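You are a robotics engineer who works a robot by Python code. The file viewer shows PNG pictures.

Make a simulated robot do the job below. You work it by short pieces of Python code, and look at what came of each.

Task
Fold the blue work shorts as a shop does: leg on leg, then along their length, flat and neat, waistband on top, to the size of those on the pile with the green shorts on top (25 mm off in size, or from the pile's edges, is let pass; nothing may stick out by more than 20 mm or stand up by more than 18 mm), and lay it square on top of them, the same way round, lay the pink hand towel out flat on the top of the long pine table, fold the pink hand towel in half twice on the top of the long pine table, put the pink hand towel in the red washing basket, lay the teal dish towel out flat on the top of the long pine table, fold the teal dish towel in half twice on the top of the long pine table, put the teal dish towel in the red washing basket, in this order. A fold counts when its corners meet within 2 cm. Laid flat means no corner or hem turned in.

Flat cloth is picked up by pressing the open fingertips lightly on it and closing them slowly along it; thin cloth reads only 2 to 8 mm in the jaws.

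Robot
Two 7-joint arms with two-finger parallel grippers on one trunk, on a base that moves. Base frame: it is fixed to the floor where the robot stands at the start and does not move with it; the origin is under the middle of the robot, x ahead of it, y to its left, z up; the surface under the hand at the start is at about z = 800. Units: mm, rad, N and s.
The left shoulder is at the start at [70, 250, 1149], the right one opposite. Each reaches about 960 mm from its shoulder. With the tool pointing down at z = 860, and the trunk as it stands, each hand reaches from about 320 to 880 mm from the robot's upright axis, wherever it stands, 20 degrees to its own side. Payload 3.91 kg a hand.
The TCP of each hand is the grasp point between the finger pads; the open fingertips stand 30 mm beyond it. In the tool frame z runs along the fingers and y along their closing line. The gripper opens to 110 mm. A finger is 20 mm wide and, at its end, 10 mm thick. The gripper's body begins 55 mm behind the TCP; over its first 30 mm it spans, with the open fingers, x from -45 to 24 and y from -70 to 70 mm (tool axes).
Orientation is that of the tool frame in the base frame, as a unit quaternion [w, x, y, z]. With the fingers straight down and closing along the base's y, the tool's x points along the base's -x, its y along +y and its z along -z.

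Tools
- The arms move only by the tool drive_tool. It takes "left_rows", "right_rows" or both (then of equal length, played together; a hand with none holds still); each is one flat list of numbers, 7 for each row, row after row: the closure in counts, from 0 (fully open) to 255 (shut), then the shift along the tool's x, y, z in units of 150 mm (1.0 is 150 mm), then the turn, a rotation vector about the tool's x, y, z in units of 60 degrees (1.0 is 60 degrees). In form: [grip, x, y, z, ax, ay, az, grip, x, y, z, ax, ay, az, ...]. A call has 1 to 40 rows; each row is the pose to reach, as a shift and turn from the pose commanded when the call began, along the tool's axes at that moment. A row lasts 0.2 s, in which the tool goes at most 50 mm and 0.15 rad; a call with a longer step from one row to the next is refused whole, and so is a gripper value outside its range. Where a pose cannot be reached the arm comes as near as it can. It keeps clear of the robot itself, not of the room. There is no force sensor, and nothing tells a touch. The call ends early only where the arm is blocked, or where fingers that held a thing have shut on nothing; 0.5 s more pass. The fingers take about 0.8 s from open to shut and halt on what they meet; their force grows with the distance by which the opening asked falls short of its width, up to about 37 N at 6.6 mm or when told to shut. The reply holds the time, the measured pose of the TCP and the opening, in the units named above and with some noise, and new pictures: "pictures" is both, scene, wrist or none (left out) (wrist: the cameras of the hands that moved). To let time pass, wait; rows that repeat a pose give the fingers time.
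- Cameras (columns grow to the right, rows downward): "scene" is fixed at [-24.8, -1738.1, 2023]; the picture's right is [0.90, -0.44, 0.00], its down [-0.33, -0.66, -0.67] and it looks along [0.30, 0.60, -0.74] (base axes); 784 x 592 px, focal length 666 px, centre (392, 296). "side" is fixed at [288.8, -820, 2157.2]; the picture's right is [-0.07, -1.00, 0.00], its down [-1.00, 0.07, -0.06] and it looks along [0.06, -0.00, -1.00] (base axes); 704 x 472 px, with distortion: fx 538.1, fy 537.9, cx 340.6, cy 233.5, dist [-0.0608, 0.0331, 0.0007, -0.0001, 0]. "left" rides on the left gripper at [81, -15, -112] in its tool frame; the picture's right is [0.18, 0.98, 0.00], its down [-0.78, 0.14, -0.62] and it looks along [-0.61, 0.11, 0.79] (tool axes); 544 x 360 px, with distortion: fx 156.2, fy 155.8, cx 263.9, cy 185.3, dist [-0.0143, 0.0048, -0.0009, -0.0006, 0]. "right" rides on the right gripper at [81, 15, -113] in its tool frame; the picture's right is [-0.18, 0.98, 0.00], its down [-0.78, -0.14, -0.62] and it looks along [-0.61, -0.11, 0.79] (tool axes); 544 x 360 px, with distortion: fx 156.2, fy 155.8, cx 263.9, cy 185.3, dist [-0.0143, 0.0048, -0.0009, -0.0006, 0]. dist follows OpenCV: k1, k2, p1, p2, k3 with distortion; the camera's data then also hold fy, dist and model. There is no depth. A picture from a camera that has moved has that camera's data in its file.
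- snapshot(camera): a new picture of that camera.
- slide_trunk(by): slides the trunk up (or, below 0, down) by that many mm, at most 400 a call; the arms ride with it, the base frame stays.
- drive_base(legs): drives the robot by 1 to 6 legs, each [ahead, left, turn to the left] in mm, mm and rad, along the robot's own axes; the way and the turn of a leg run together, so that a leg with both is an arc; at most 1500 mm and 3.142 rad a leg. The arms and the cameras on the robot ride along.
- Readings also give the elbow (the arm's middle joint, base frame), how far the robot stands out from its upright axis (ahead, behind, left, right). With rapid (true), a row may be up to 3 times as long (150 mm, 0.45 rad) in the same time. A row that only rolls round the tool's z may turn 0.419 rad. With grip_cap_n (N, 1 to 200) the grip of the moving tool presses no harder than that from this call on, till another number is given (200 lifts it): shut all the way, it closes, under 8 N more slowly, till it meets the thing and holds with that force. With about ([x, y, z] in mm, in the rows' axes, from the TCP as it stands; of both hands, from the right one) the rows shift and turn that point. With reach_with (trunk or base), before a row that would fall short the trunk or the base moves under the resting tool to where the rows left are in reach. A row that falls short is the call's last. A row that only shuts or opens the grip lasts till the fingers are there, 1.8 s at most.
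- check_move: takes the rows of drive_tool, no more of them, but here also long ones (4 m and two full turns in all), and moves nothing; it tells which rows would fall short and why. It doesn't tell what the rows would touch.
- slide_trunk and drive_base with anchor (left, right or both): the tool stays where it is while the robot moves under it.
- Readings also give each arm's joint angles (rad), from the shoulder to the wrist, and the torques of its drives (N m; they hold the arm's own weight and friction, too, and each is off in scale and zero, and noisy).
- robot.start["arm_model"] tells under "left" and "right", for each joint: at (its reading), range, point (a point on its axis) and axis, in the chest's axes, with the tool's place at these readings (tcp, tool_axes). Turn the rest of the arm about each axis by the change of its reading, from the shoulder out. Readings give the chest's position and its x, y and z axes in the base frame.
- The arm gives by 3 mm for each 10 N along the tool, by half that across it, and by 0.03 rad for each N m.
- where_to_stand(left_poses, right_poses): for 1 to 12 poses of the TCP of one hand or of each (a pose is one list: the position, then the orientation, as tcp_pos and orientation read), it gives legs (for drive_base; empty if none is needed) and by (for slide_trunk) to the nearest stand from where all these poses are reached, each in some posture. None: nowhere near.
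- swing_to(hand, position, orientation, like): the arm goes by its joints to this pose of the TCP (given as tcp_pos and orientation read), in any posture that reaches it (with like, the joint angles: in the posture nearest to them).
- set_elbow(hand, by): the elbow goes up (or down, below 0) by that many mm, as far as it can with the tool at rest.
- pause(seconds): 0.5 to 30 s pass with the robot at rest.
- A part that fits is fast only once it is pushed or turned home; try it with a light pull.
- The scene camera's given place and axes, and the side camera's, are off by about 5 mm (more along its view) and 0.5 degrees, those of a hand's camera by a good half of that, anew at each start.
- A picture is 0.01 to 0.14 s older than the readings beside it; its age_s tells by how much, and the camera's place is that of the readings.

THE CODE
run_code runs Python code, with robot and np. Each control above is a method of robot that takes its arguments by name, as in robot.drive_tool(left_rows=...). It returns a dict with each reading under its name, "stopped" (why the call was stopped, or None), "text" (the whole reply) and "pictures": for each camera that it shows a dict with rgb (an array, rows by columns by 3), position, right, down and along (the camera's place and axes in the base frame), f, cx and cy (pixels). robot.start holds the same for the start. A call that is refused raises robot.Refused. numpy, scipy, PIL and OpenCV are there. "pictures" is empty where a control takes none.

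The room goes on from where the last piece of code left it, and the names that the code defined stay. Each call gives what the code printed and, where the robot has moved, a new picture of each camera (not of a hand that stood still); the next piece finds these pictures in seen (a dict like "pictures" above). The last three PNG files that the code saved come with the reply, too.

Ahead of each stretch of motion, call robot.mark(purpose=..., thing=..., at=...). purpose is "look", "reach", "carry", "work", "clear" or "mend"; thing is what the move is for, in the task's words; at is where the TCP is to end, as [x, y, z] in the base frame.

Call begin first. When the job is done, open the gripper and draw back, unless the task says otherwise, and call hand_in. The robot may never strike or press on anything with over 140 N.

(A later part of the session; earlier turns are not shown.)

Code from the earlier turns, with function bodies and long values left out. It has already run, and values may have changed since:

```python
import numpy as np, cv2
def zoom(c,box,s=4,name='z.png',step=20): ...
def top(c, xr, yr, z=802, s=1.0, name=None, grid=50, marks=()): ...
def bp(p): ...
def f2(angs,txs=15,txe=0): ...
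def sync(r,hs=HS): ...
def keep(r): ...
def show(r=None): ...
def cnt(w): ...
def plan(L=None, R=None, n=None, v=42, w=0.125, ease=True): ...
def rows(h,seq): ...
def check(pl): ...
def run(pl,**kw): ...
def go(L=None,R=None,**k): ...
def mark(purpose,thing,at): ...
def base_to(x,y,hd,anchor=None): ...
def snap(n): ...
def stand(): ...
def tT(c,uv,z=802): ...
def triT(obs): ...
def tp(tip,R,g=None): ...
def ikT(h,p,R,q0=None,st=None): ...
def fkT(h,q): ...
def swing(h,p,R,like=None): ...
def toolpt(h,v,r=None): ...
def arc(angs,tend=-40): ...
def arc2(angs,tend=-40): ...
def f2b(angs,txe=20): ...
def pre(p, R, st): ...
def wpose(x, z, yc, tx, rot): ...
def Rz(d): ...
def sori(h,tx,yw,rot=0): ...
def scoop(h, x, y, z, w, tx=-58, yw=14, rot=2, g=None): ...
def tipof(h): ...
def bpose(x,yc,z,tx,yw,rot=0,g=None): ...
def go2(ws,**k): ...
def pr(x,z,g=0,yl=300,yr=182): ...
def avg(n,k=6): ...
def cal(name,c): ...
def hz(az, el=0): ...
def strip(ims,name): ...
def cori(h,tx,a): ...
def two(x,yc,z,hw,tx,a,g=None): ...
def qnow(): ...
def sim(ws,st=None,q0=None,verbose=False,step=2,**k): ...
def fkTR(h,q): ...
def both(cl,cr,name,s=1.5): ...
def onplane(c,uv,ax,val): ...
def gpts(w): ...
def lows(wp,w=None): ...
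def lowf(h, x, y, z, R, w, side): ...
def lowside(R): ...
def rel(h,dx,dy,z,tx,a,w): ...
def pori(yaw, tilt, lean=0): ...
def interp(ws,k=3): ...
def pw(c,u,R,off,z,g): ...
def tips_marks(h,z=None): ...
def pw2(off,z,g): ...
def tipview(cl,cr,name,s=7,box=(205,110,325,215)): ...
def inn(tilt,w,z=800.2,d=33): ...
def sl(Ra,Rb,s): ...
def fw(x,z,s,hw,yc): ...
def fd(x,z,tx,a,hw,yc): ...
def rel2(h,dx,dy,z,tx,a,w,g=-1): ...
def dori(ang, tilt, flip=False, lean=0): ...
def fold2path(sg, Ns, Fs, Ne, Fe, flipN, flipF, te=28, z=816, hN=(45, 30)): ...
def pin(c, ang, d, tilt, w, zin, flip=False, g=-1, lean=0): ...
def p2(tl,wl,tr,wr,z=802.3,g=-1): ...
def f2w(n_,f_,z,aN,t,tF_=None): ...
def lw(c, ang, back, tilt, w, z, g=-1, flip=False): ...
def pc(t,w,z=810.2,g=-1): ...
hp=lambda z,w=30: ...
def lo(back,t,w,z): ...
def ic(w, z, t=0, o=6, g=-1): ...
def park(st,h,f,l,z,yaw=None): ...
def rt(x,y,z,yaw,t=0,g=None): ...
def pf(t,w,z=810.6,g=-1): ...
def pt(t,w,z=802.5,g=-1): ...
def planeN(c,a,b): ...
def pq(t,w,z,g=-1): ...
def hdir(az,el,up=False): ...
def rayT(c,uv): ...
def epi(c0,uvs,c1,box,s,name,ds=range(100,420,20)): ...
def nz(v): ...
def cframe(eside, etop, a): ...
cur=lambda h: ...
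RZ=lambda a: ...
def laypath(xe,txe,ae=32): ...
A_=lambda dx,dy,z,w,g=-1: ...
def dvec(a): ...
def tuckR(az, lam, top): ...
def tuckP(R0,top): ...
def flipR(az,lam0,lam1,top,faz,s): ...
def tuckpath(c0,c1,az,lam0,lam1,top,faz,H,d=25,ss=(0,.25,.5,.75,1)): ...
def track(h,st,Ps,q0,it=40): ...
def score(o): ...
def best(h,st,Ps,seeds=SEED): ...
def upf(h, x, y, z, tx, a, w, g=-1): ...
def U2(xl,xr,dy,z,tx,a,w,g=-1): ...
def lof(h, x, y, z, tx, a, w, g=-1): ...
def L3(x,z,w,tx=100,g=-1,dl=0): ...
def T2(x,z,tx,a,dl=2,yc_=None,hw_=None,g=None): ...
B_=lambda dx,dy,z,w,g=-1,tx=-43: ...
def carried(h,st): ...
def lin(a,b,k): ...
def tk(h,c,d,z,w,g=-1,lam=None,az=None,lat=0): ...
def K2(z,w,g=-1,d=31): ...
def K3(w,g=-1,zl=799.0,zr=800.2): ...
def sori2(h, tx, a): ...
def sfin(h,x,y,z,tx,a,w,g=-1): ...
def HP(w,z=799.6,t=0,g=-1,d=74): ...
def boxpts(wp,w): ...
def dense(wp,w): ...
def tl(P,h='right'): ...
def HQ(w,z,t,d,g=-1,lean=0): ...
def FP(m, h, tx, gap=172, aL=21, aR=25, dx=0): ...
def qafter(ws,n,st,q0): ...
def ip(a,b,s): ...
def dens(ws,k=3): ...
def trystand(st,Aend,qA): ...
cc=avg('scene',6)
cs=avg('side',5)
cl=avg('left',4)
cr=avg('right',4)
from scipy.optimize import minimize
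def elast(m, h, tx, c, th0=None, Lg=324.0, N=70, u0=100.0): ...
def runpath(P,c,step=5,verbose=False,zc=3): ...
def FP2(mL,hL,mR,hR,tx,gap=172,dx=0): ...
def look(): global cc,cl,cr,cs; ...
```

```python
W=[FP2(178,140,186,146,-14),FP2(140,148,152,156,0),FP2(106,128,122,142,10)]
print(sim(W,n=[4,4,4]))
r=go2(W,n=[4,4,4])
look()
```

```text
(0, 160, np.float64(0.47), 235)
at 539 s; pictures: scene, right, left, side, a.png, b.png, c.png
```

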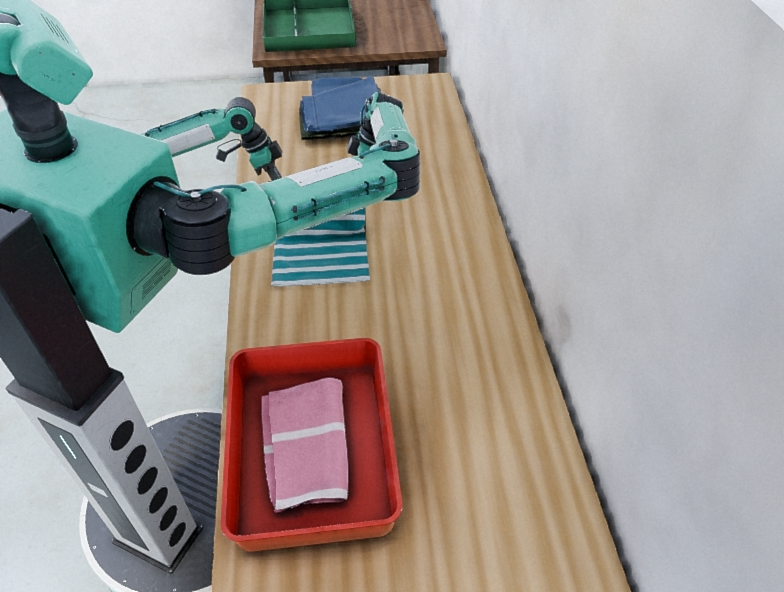

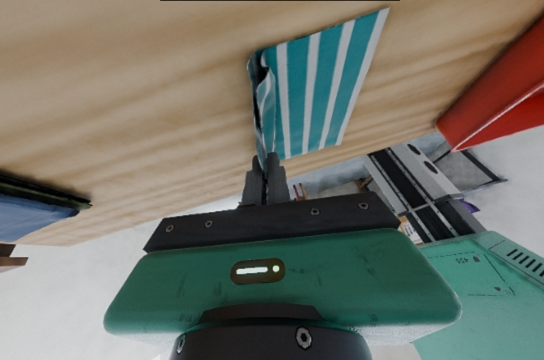

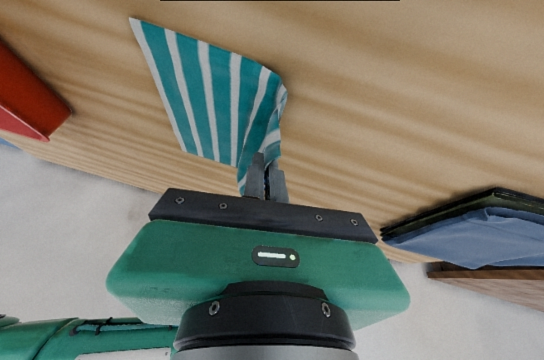

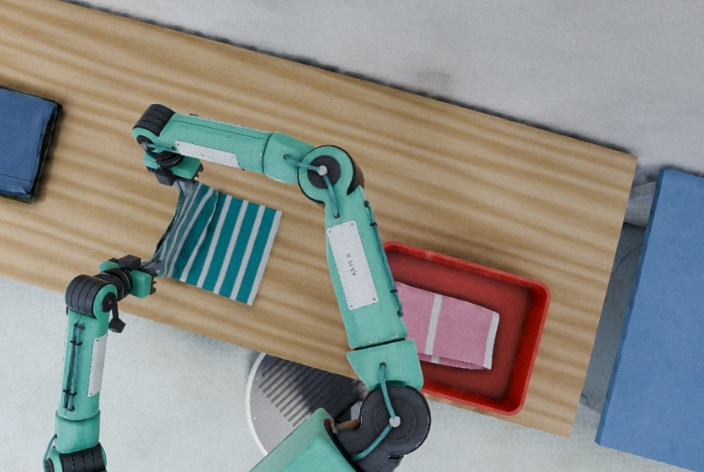

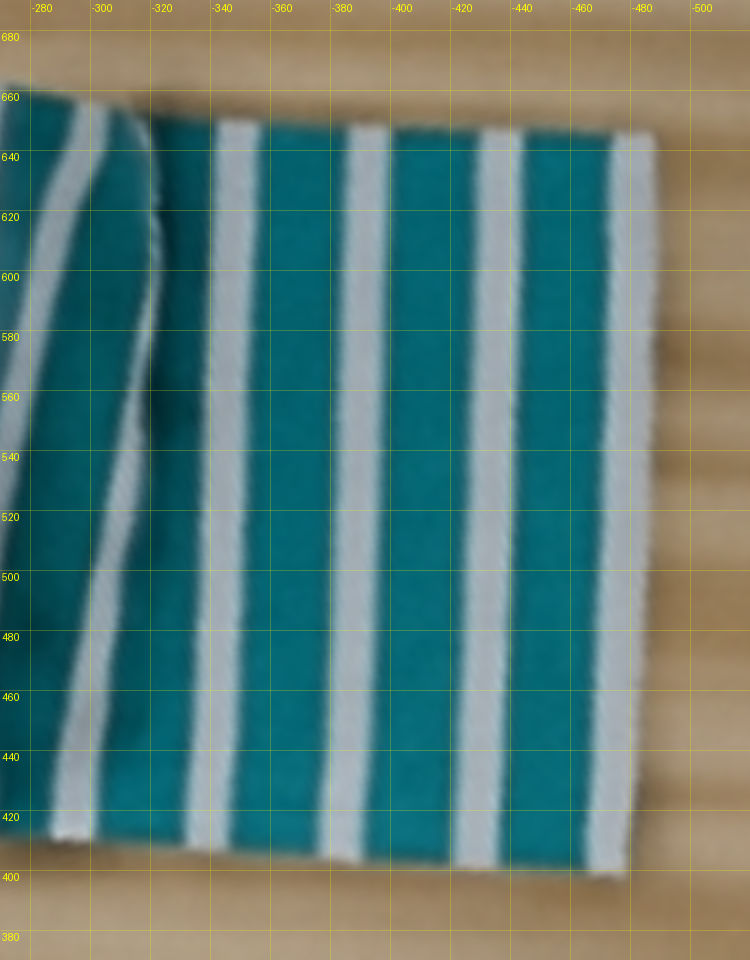

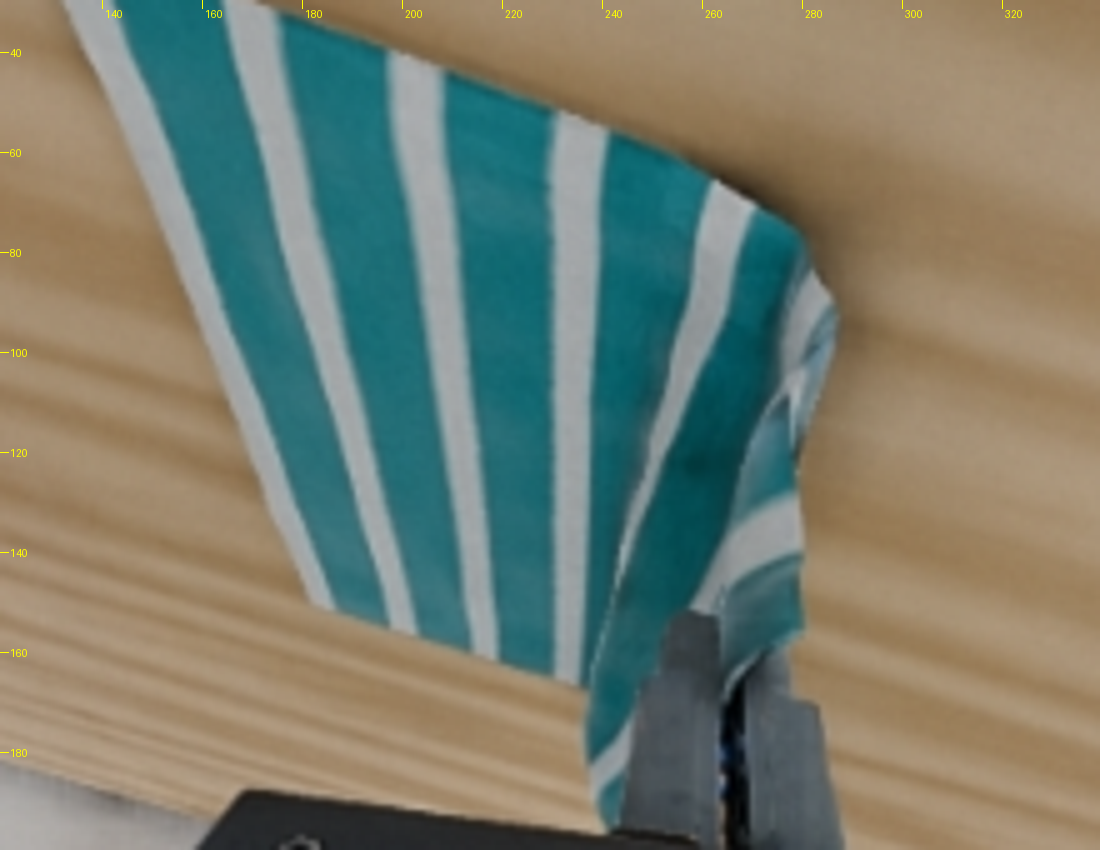

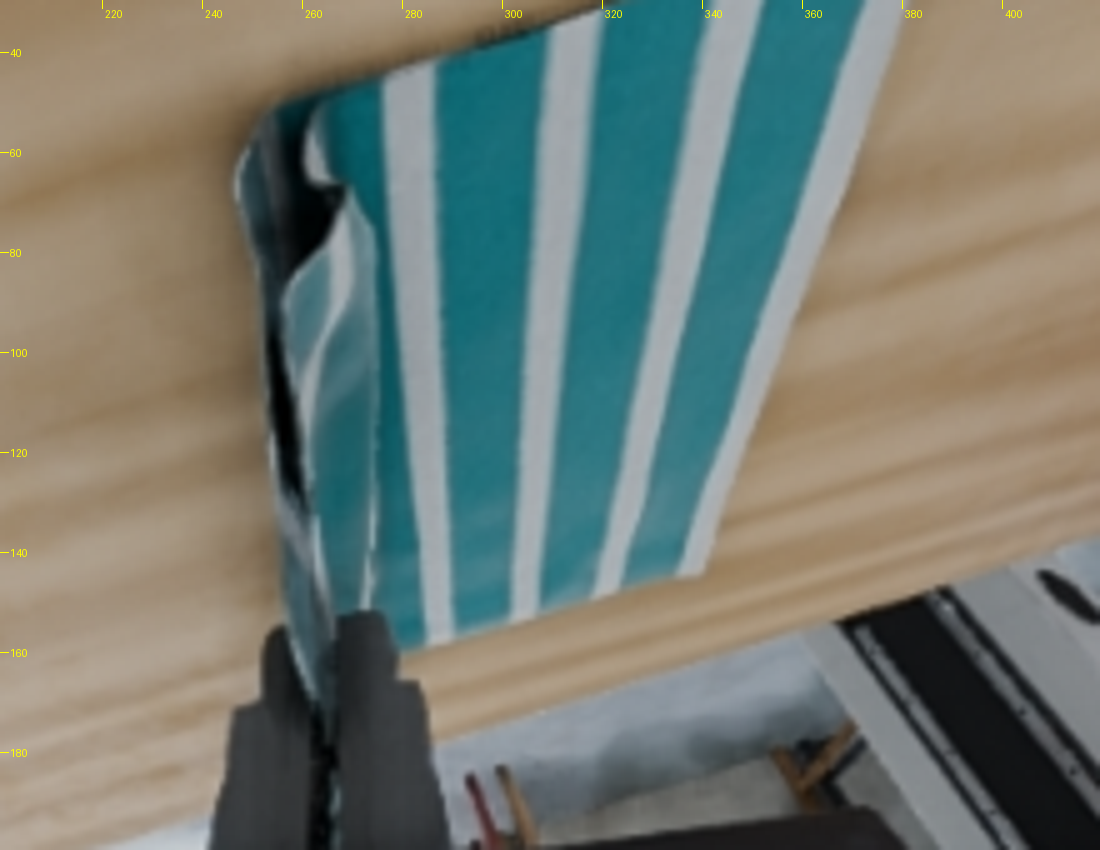

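```python
mark('work','teal dish towel',(526,-454,840))
W=[FP2(137,153,146,160,0),FP2(190,139,198,146,-20),FP2(237,94,244,98,-38)]
r=go2(W,n=[4,5,6])
look()
```

```text
at 543 s; pictures: scene, right, left, side, a.png, b.png, c.png
```

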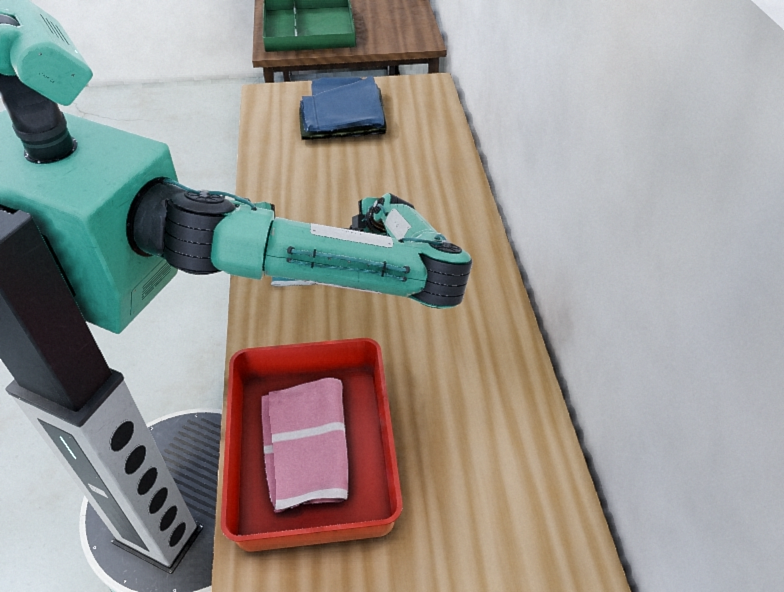

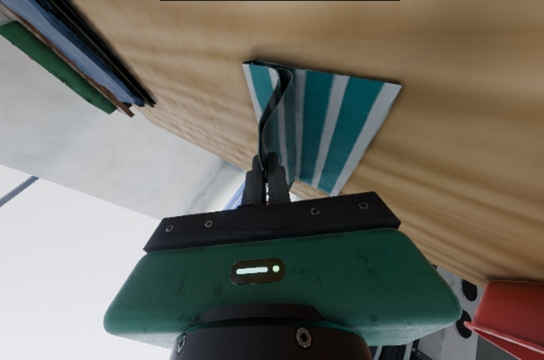

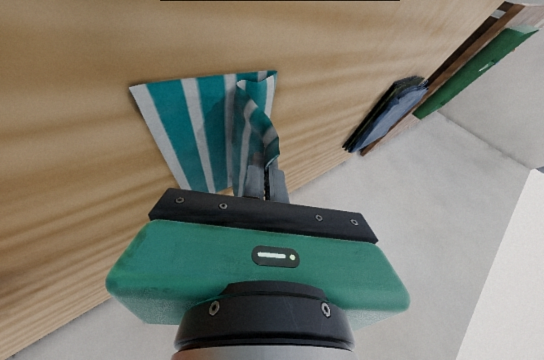

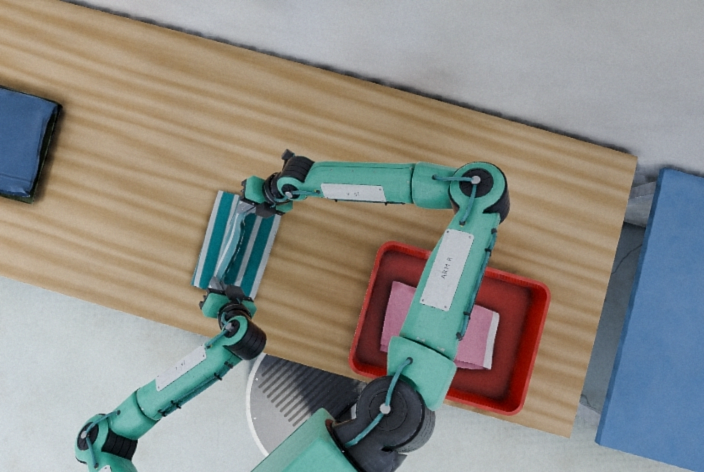

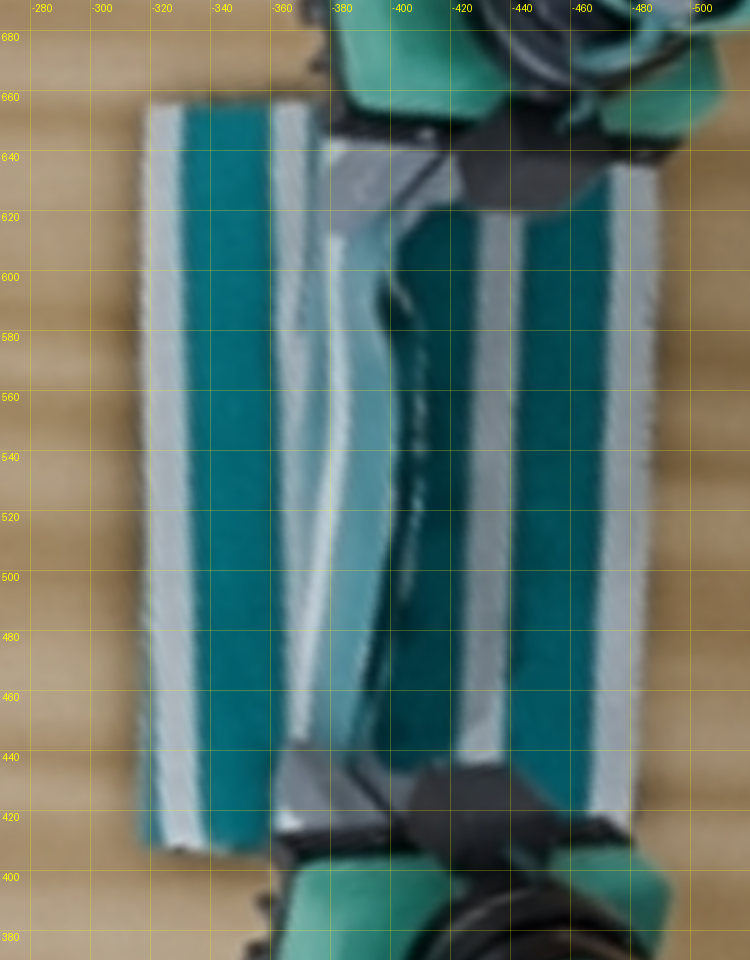

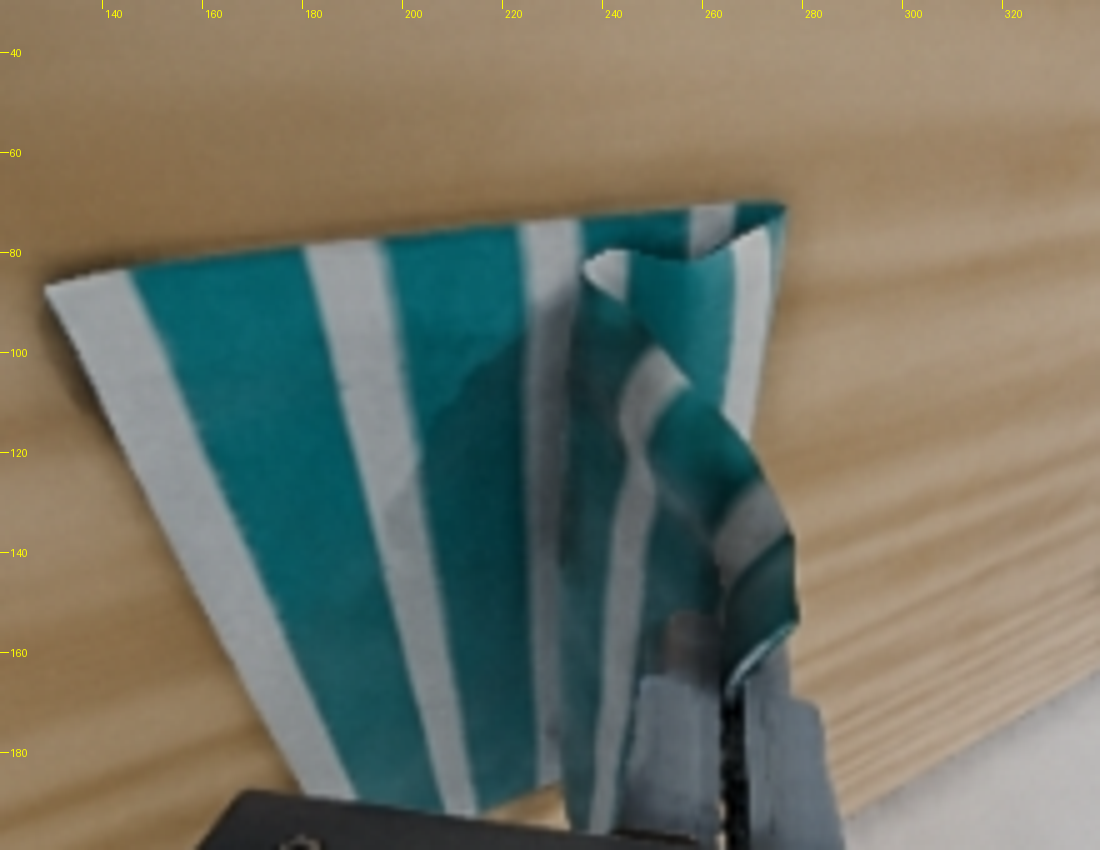

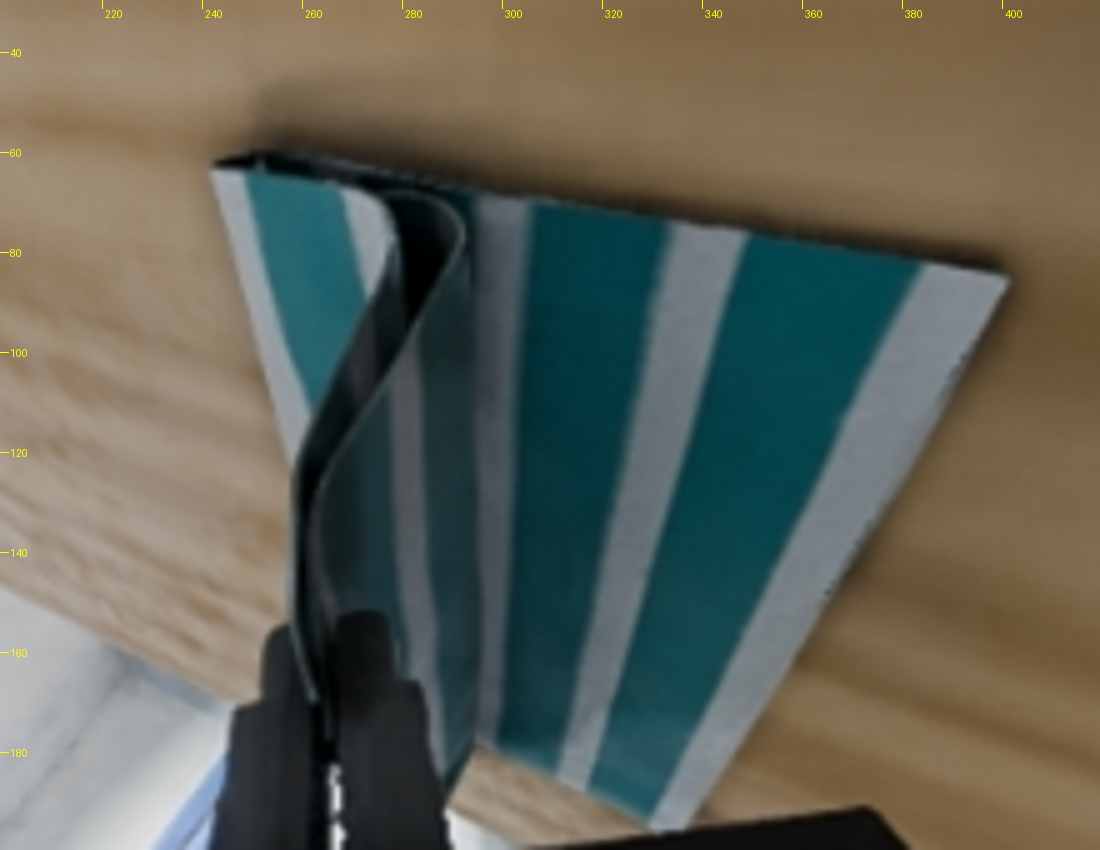

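```python
cl=avg('left',10);cr=avg('right',10);cs=avg('side',12)
zoom(cl,(220,58,290,108),s=14,name='b.png',step=5)
zoom(cr,(232,50,302,100),s=14,name='c.png',step=5)
im=top(cs,(385,675),(-400,-295),z=808,s=4,name='im',grid=10)
im.rotate(90,expand=True).save('a.png')
for uv in [(129,86.5),(145,83.5),(180,78.7),(196,77.5),(223.5,73.7),(235.5,73),(257.3,71),(266.5,70.3),(275,70)]:
    print(uv,tT(cl,uv,803.5).round(1))
for uv in [(277,72),(273.5,74.5),(267,78),(258,81.5),(245.5,79.5)]:
    print('top',uv,[tT(cl,uv,z).round(0) for z in (808,814,820)])
```

```text
(129, 86.5) [ 399.4 -470.7  803.5]
(145, 83.5) [ 399.1 -458.7  803.5]
(180, 78.7) [ 399.9 -430.   803.5]
(196, 77.5) [ 401.2 -415.3  803.5]
(223.5, 73.7) [ 401.9 -386.4  803.5]
(235.5, 73) [ 403.3 -372.4  803.5]
(257.3, 71) [ 405.1 -344.   803.5]
(266.5, 70.3) [ 406.1 -330.7  803.5]
(275, 70) [ 407.5 -317.4  803.5]
top (277, 72) [array([ 408., -318.,  808.]), array([ 404., -323.,  814.]), array([ 401., -328.,  820.])]
top (273.5, 74.5) [array([ 410., -323.,  808.]), array([ 406., -328.,  814.]), array([ 403., -333.,  820.])]
top (267, 78) [array([ 412., -332.,  808.]), array([ 409., -337.,  814.]), array([ 405., -342.,  820.])]
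top (258, 81.5) [array([ 414., -345.,  808.]), array([ 411., -349.,  814.]), array([ 407., -354.,  820.])]
top (245.5, 79.5) [array([ 409., -362.,  808.]), array([ 406., -366.,  814.]), array([ 402., -370.,  820.])]
at 543 s; pictures: b.png, c.png, a.png
```

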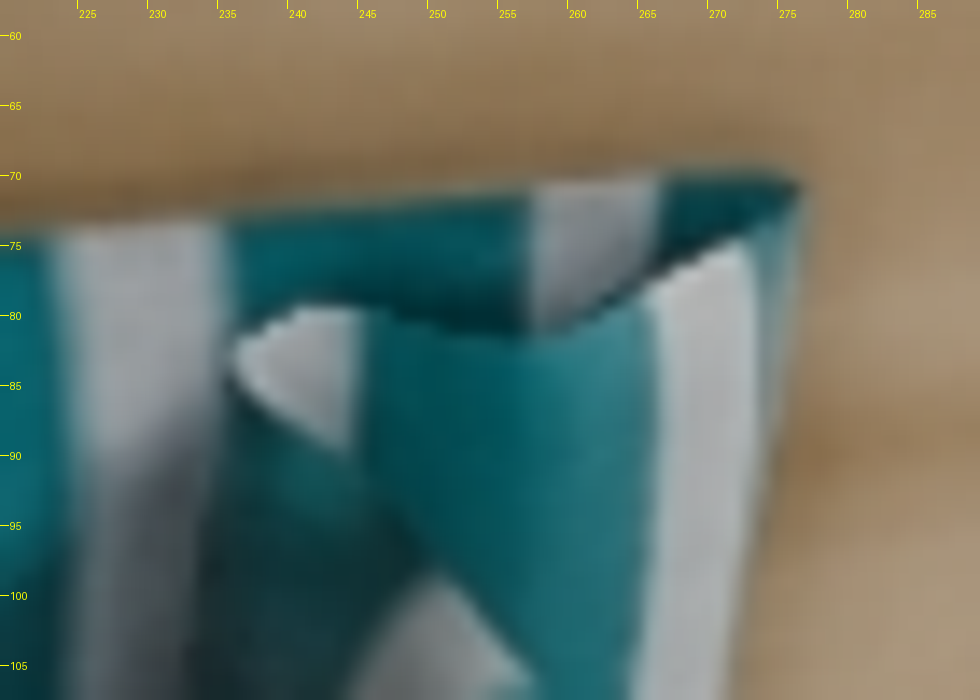

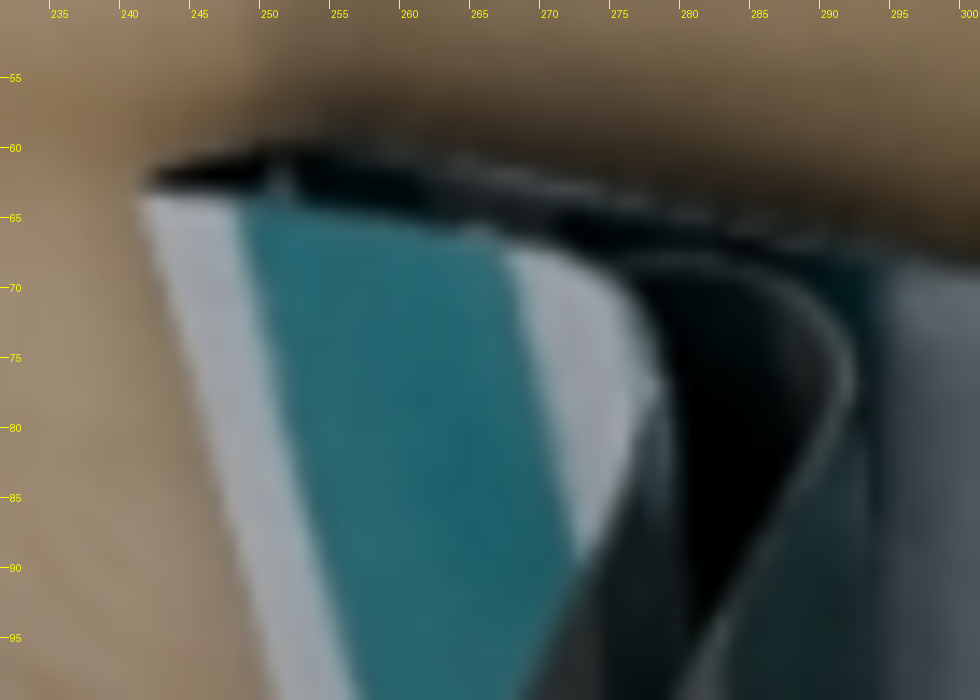

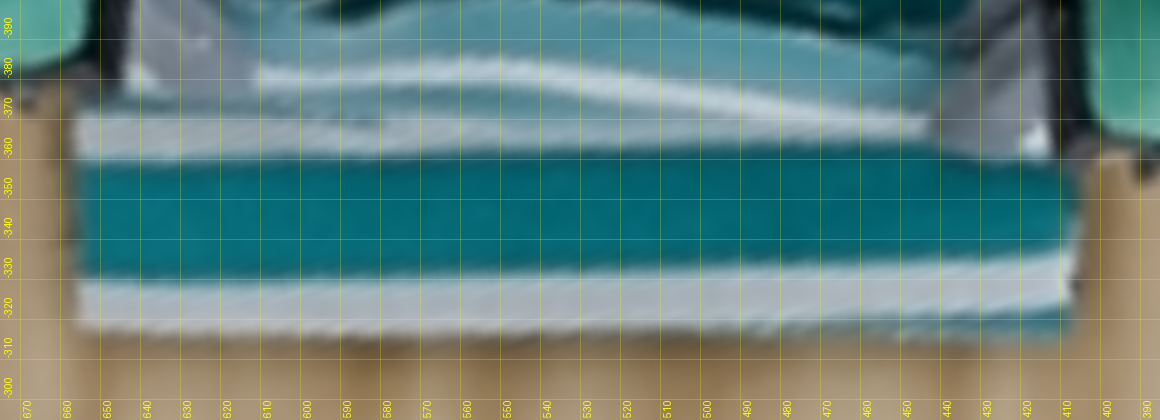

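```python
for mh in [(128,137,0),(178,124,-20),(218,92,-36),(235,85,-40),(250,75,-43)]:
    th=None
    for m,h,t in [(120,130,0),mh]: th,u,z,S,k,low=elast(m,h,t,21.5,th,N=56,u0=90.)
    kap=np.diff(th);print(mh,'ext',u.max().round(1),'Smax',S[1+np.argmax(kap)].round(),np.degrees(th.max()).round(),low)
W=[FP2(190,140,194,144,-18),FP2(135,152,140,156,2),FP2(78,112,80,114,20)]
print(sim(W,n=[5,5,5]))
mark('mend','teal dish towel',(533,-238,940))
r=go2(W,n=[5,5,5])
cs=avg('side',5);cl=avg('left',4);cr=avg('right',4)
top(cs,(370,690),(-520,-170),z=804,s=2.5,name='a.png',grid=20)
zoom(cl,(160,0,380,200),s=4,name='b.png',step=20)
zoom(cr,(180,0,400,200),s=4,name='c.png',step=20)
```

```text
(128, 137, 0) ext 200.9 Smax 190.0 94.0 None
(178, 124, -20) ext 195.2 Smax 194.0 128.0 None
(218, 92, -36) ext 191.0 Smax 194.0 172.0 None
(235, 85, -40) ext 179.1 Smax 182.0 195.0 (np.float64(15.683023636448223), np.float64(17.705715416360817))
(250, 75, -43) ext 164.9 Smax 169.0 216.0 (np.float64(2.921479130042164e-11), np.float64(-7.8187867156392485))
(0, 160, np.float64(0.24), 175)
at 547 s; pictures: scene, right, left, side, a.png, b.png, c.png
```

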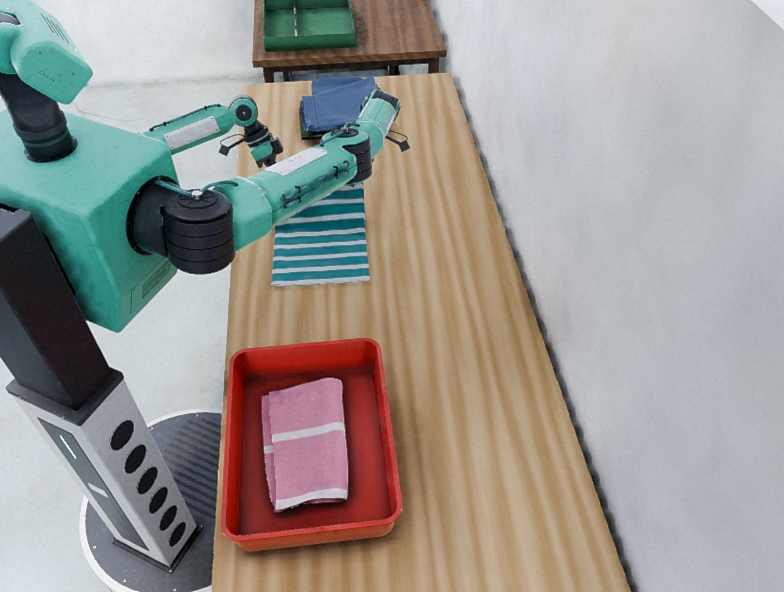

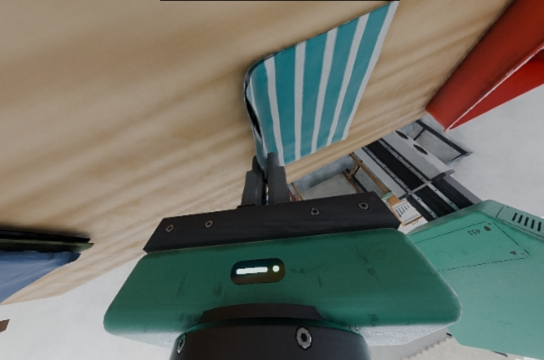

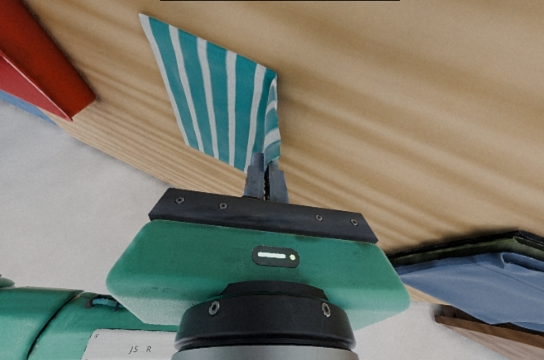

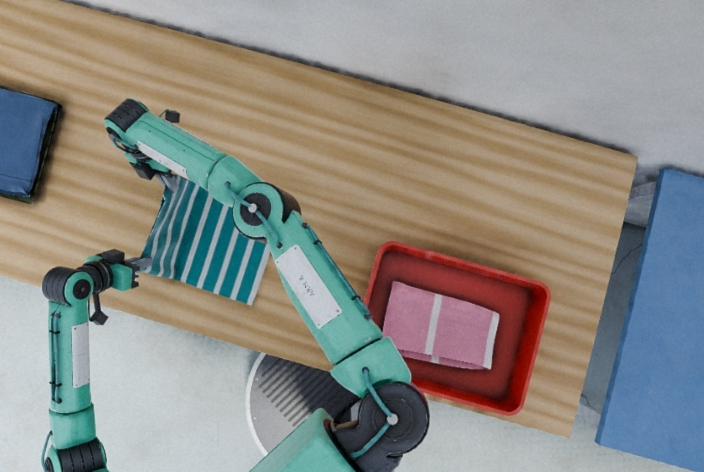

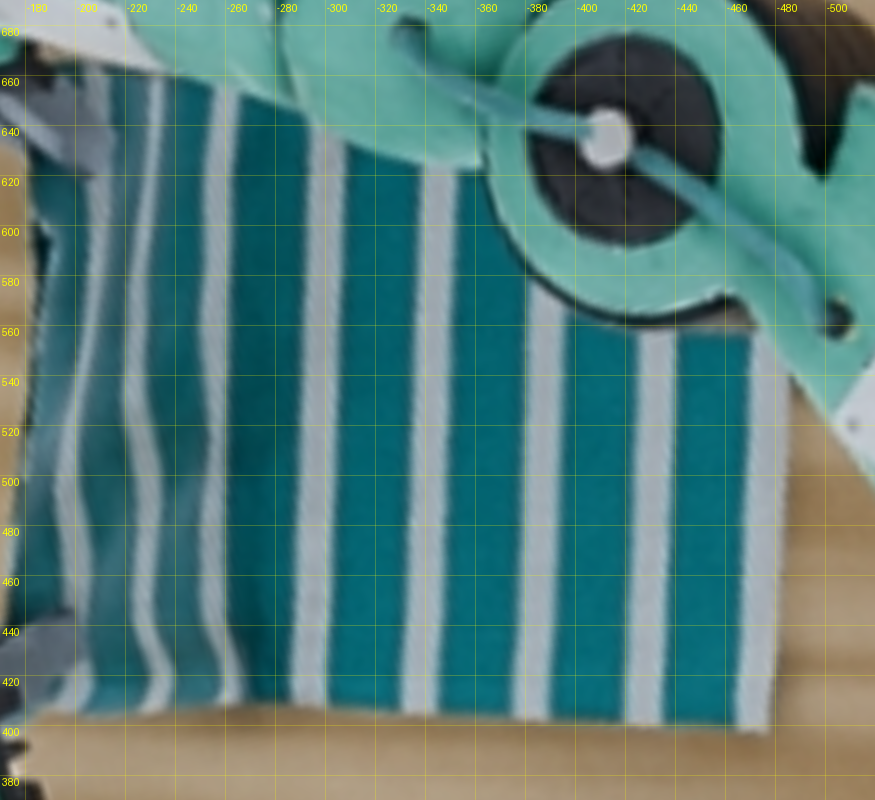

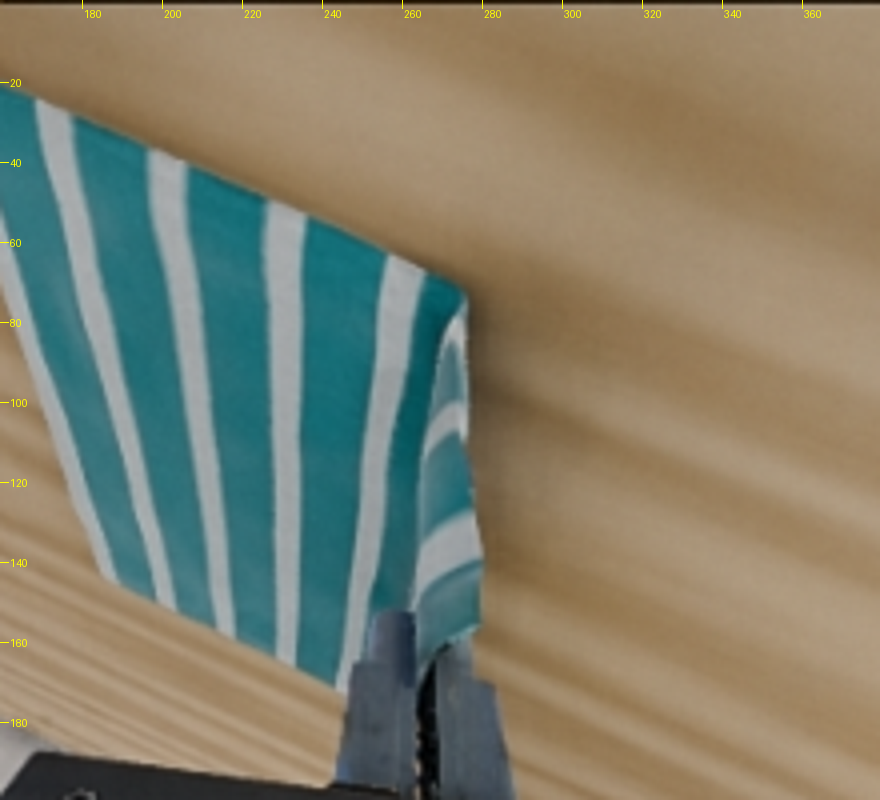

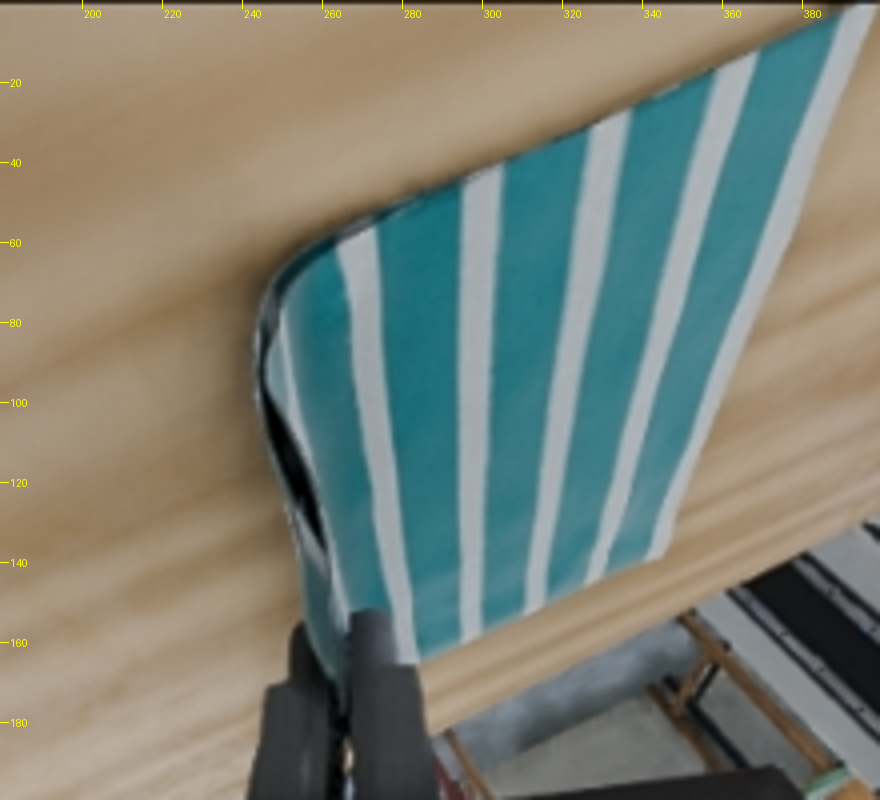

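```python
mark('work','teal dish towel',(526,-454,840))
W=[FP2(128,138,136,146,0),FP2(179,125,188,133,-20),FP2(221,93,230,95,-37)]
r=go2(W,n=[5,5,6])
look()
```

```text
at 551 s; pictures: scene, right, left, side, a.png, b.png, c.png
```

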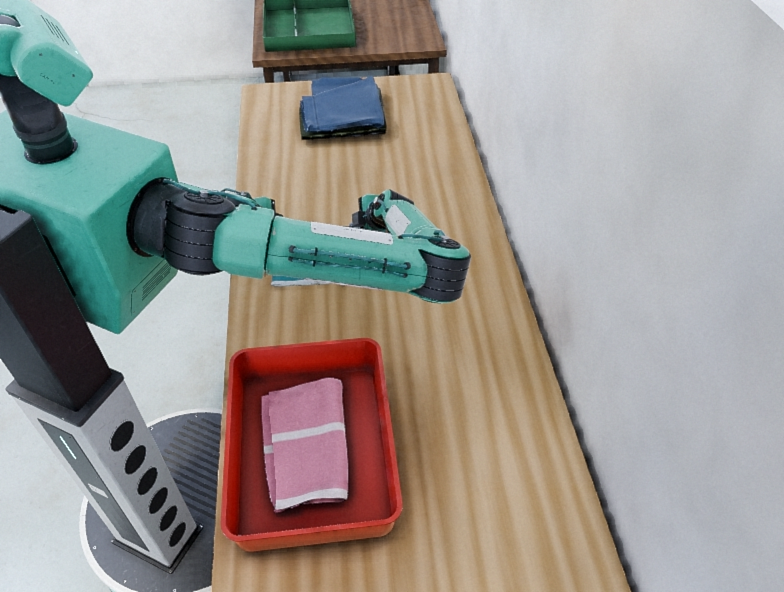

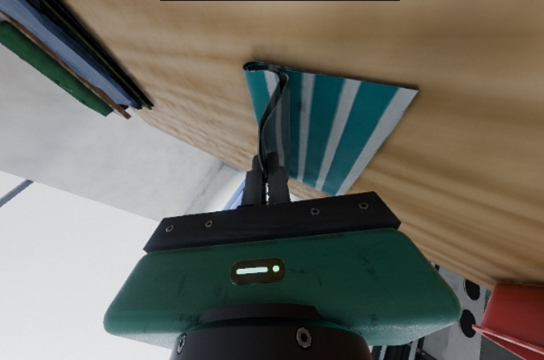

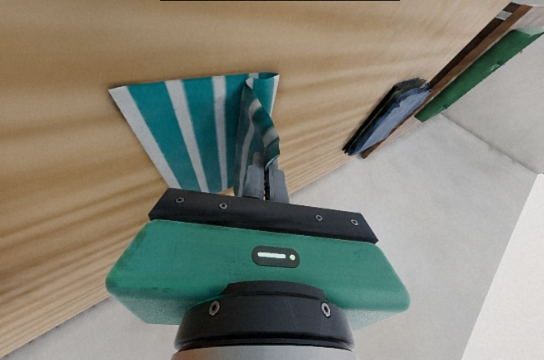

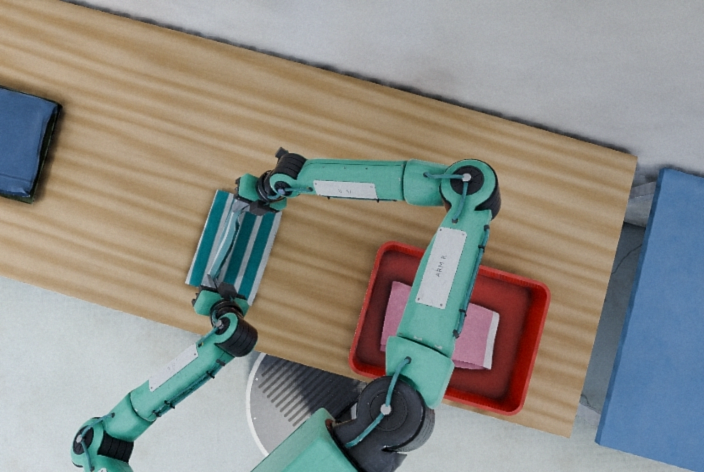

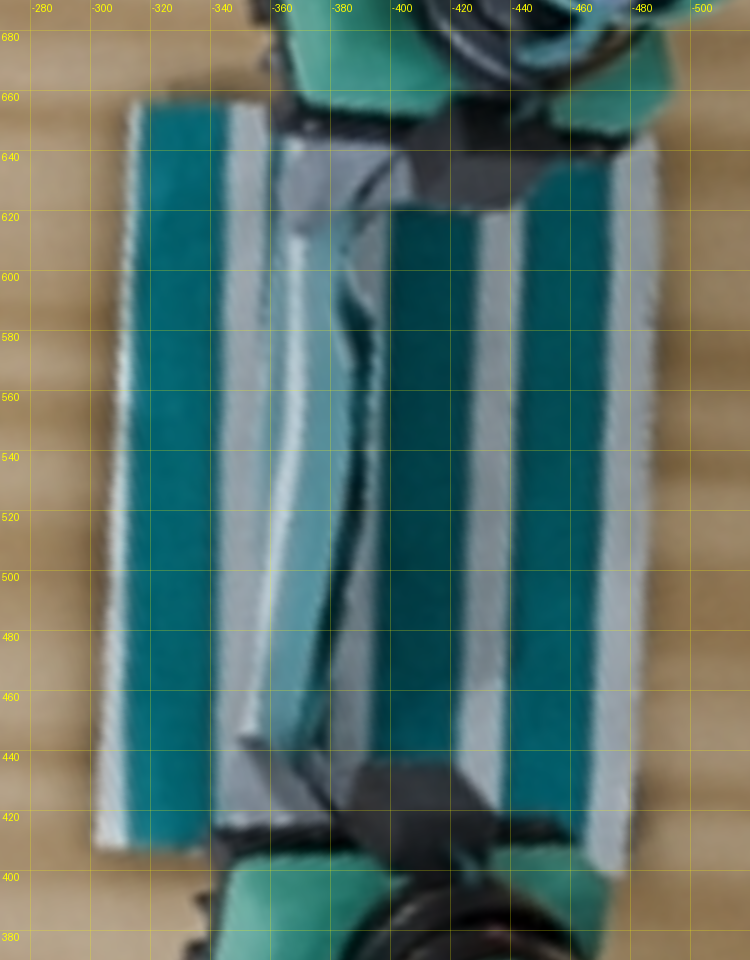

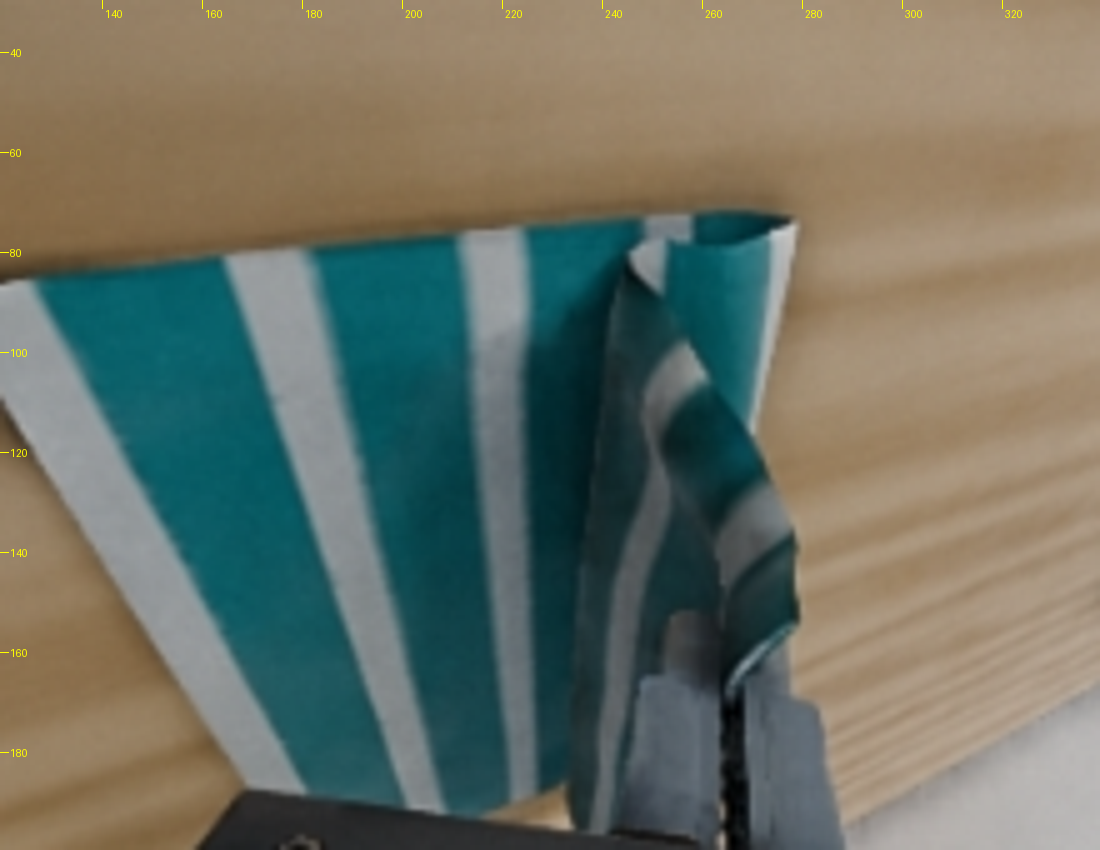

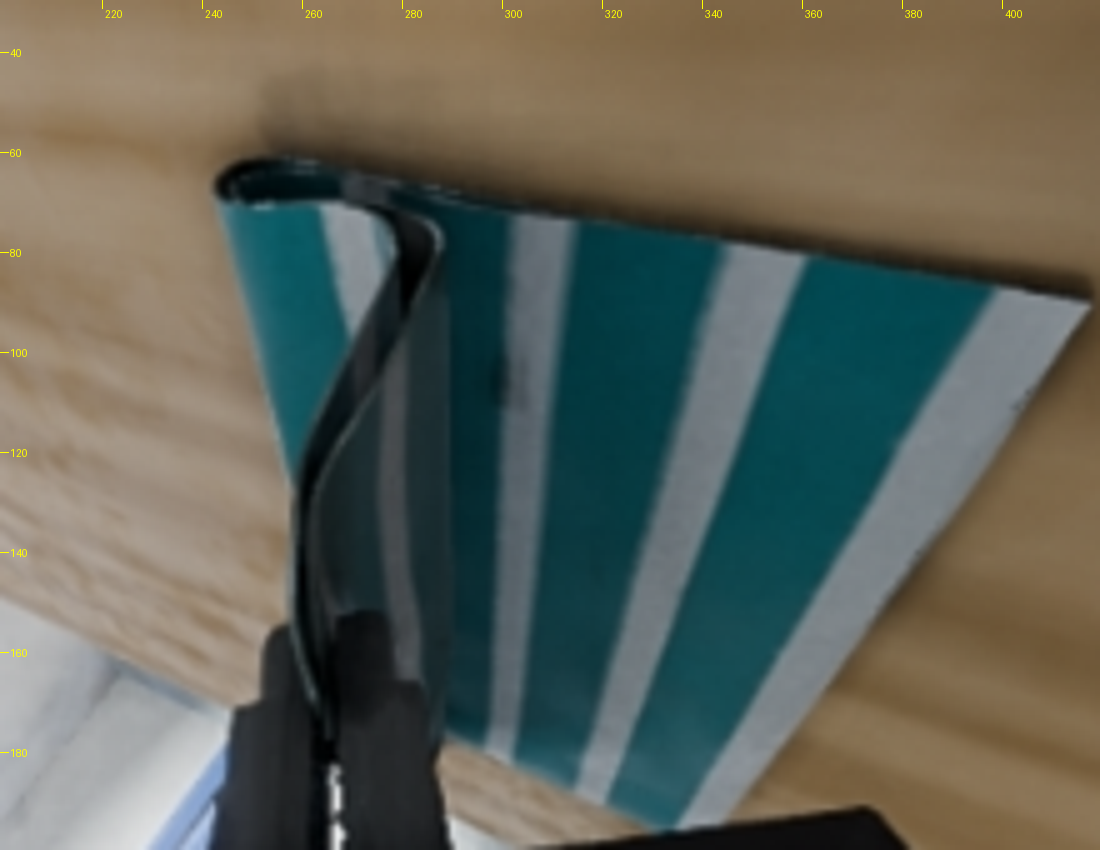

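```python
W=[FP2(249,70,252,70,-42,172.5,-1.5),FP2(273,43,275,43,-43,173,-2.5),FP2(287,22,288,22,-43,173,-3)]
print(sim(W,n=[4,3,3]),lows(W[-1][0],3),lows(W[-1][1],3))
r=go2(W,n=[4,3,3])
look()
zoom(cl,(170,80,330,210),s=6,name='b.png',step=10)
zoom(cr,(210,80,370,210),s=6,name='c.png',step=10)
print(qnow())
```

```text
(0, 160, np.float64(0.3), 95) [814.5, 827.6, 855.9] [814.1, 824.8, 848.8]
{'left': array([ 0.717,  0.012, -1.712,  1.705, -0.105, -1.714,  0.506]), 'right': array([ 0.803,  1.171, -1.489,  1.744, -1.033,  0.389,  0.749])}
at 554 s; pictures: scene, right, left, side, a.png, b.png, c.png
```

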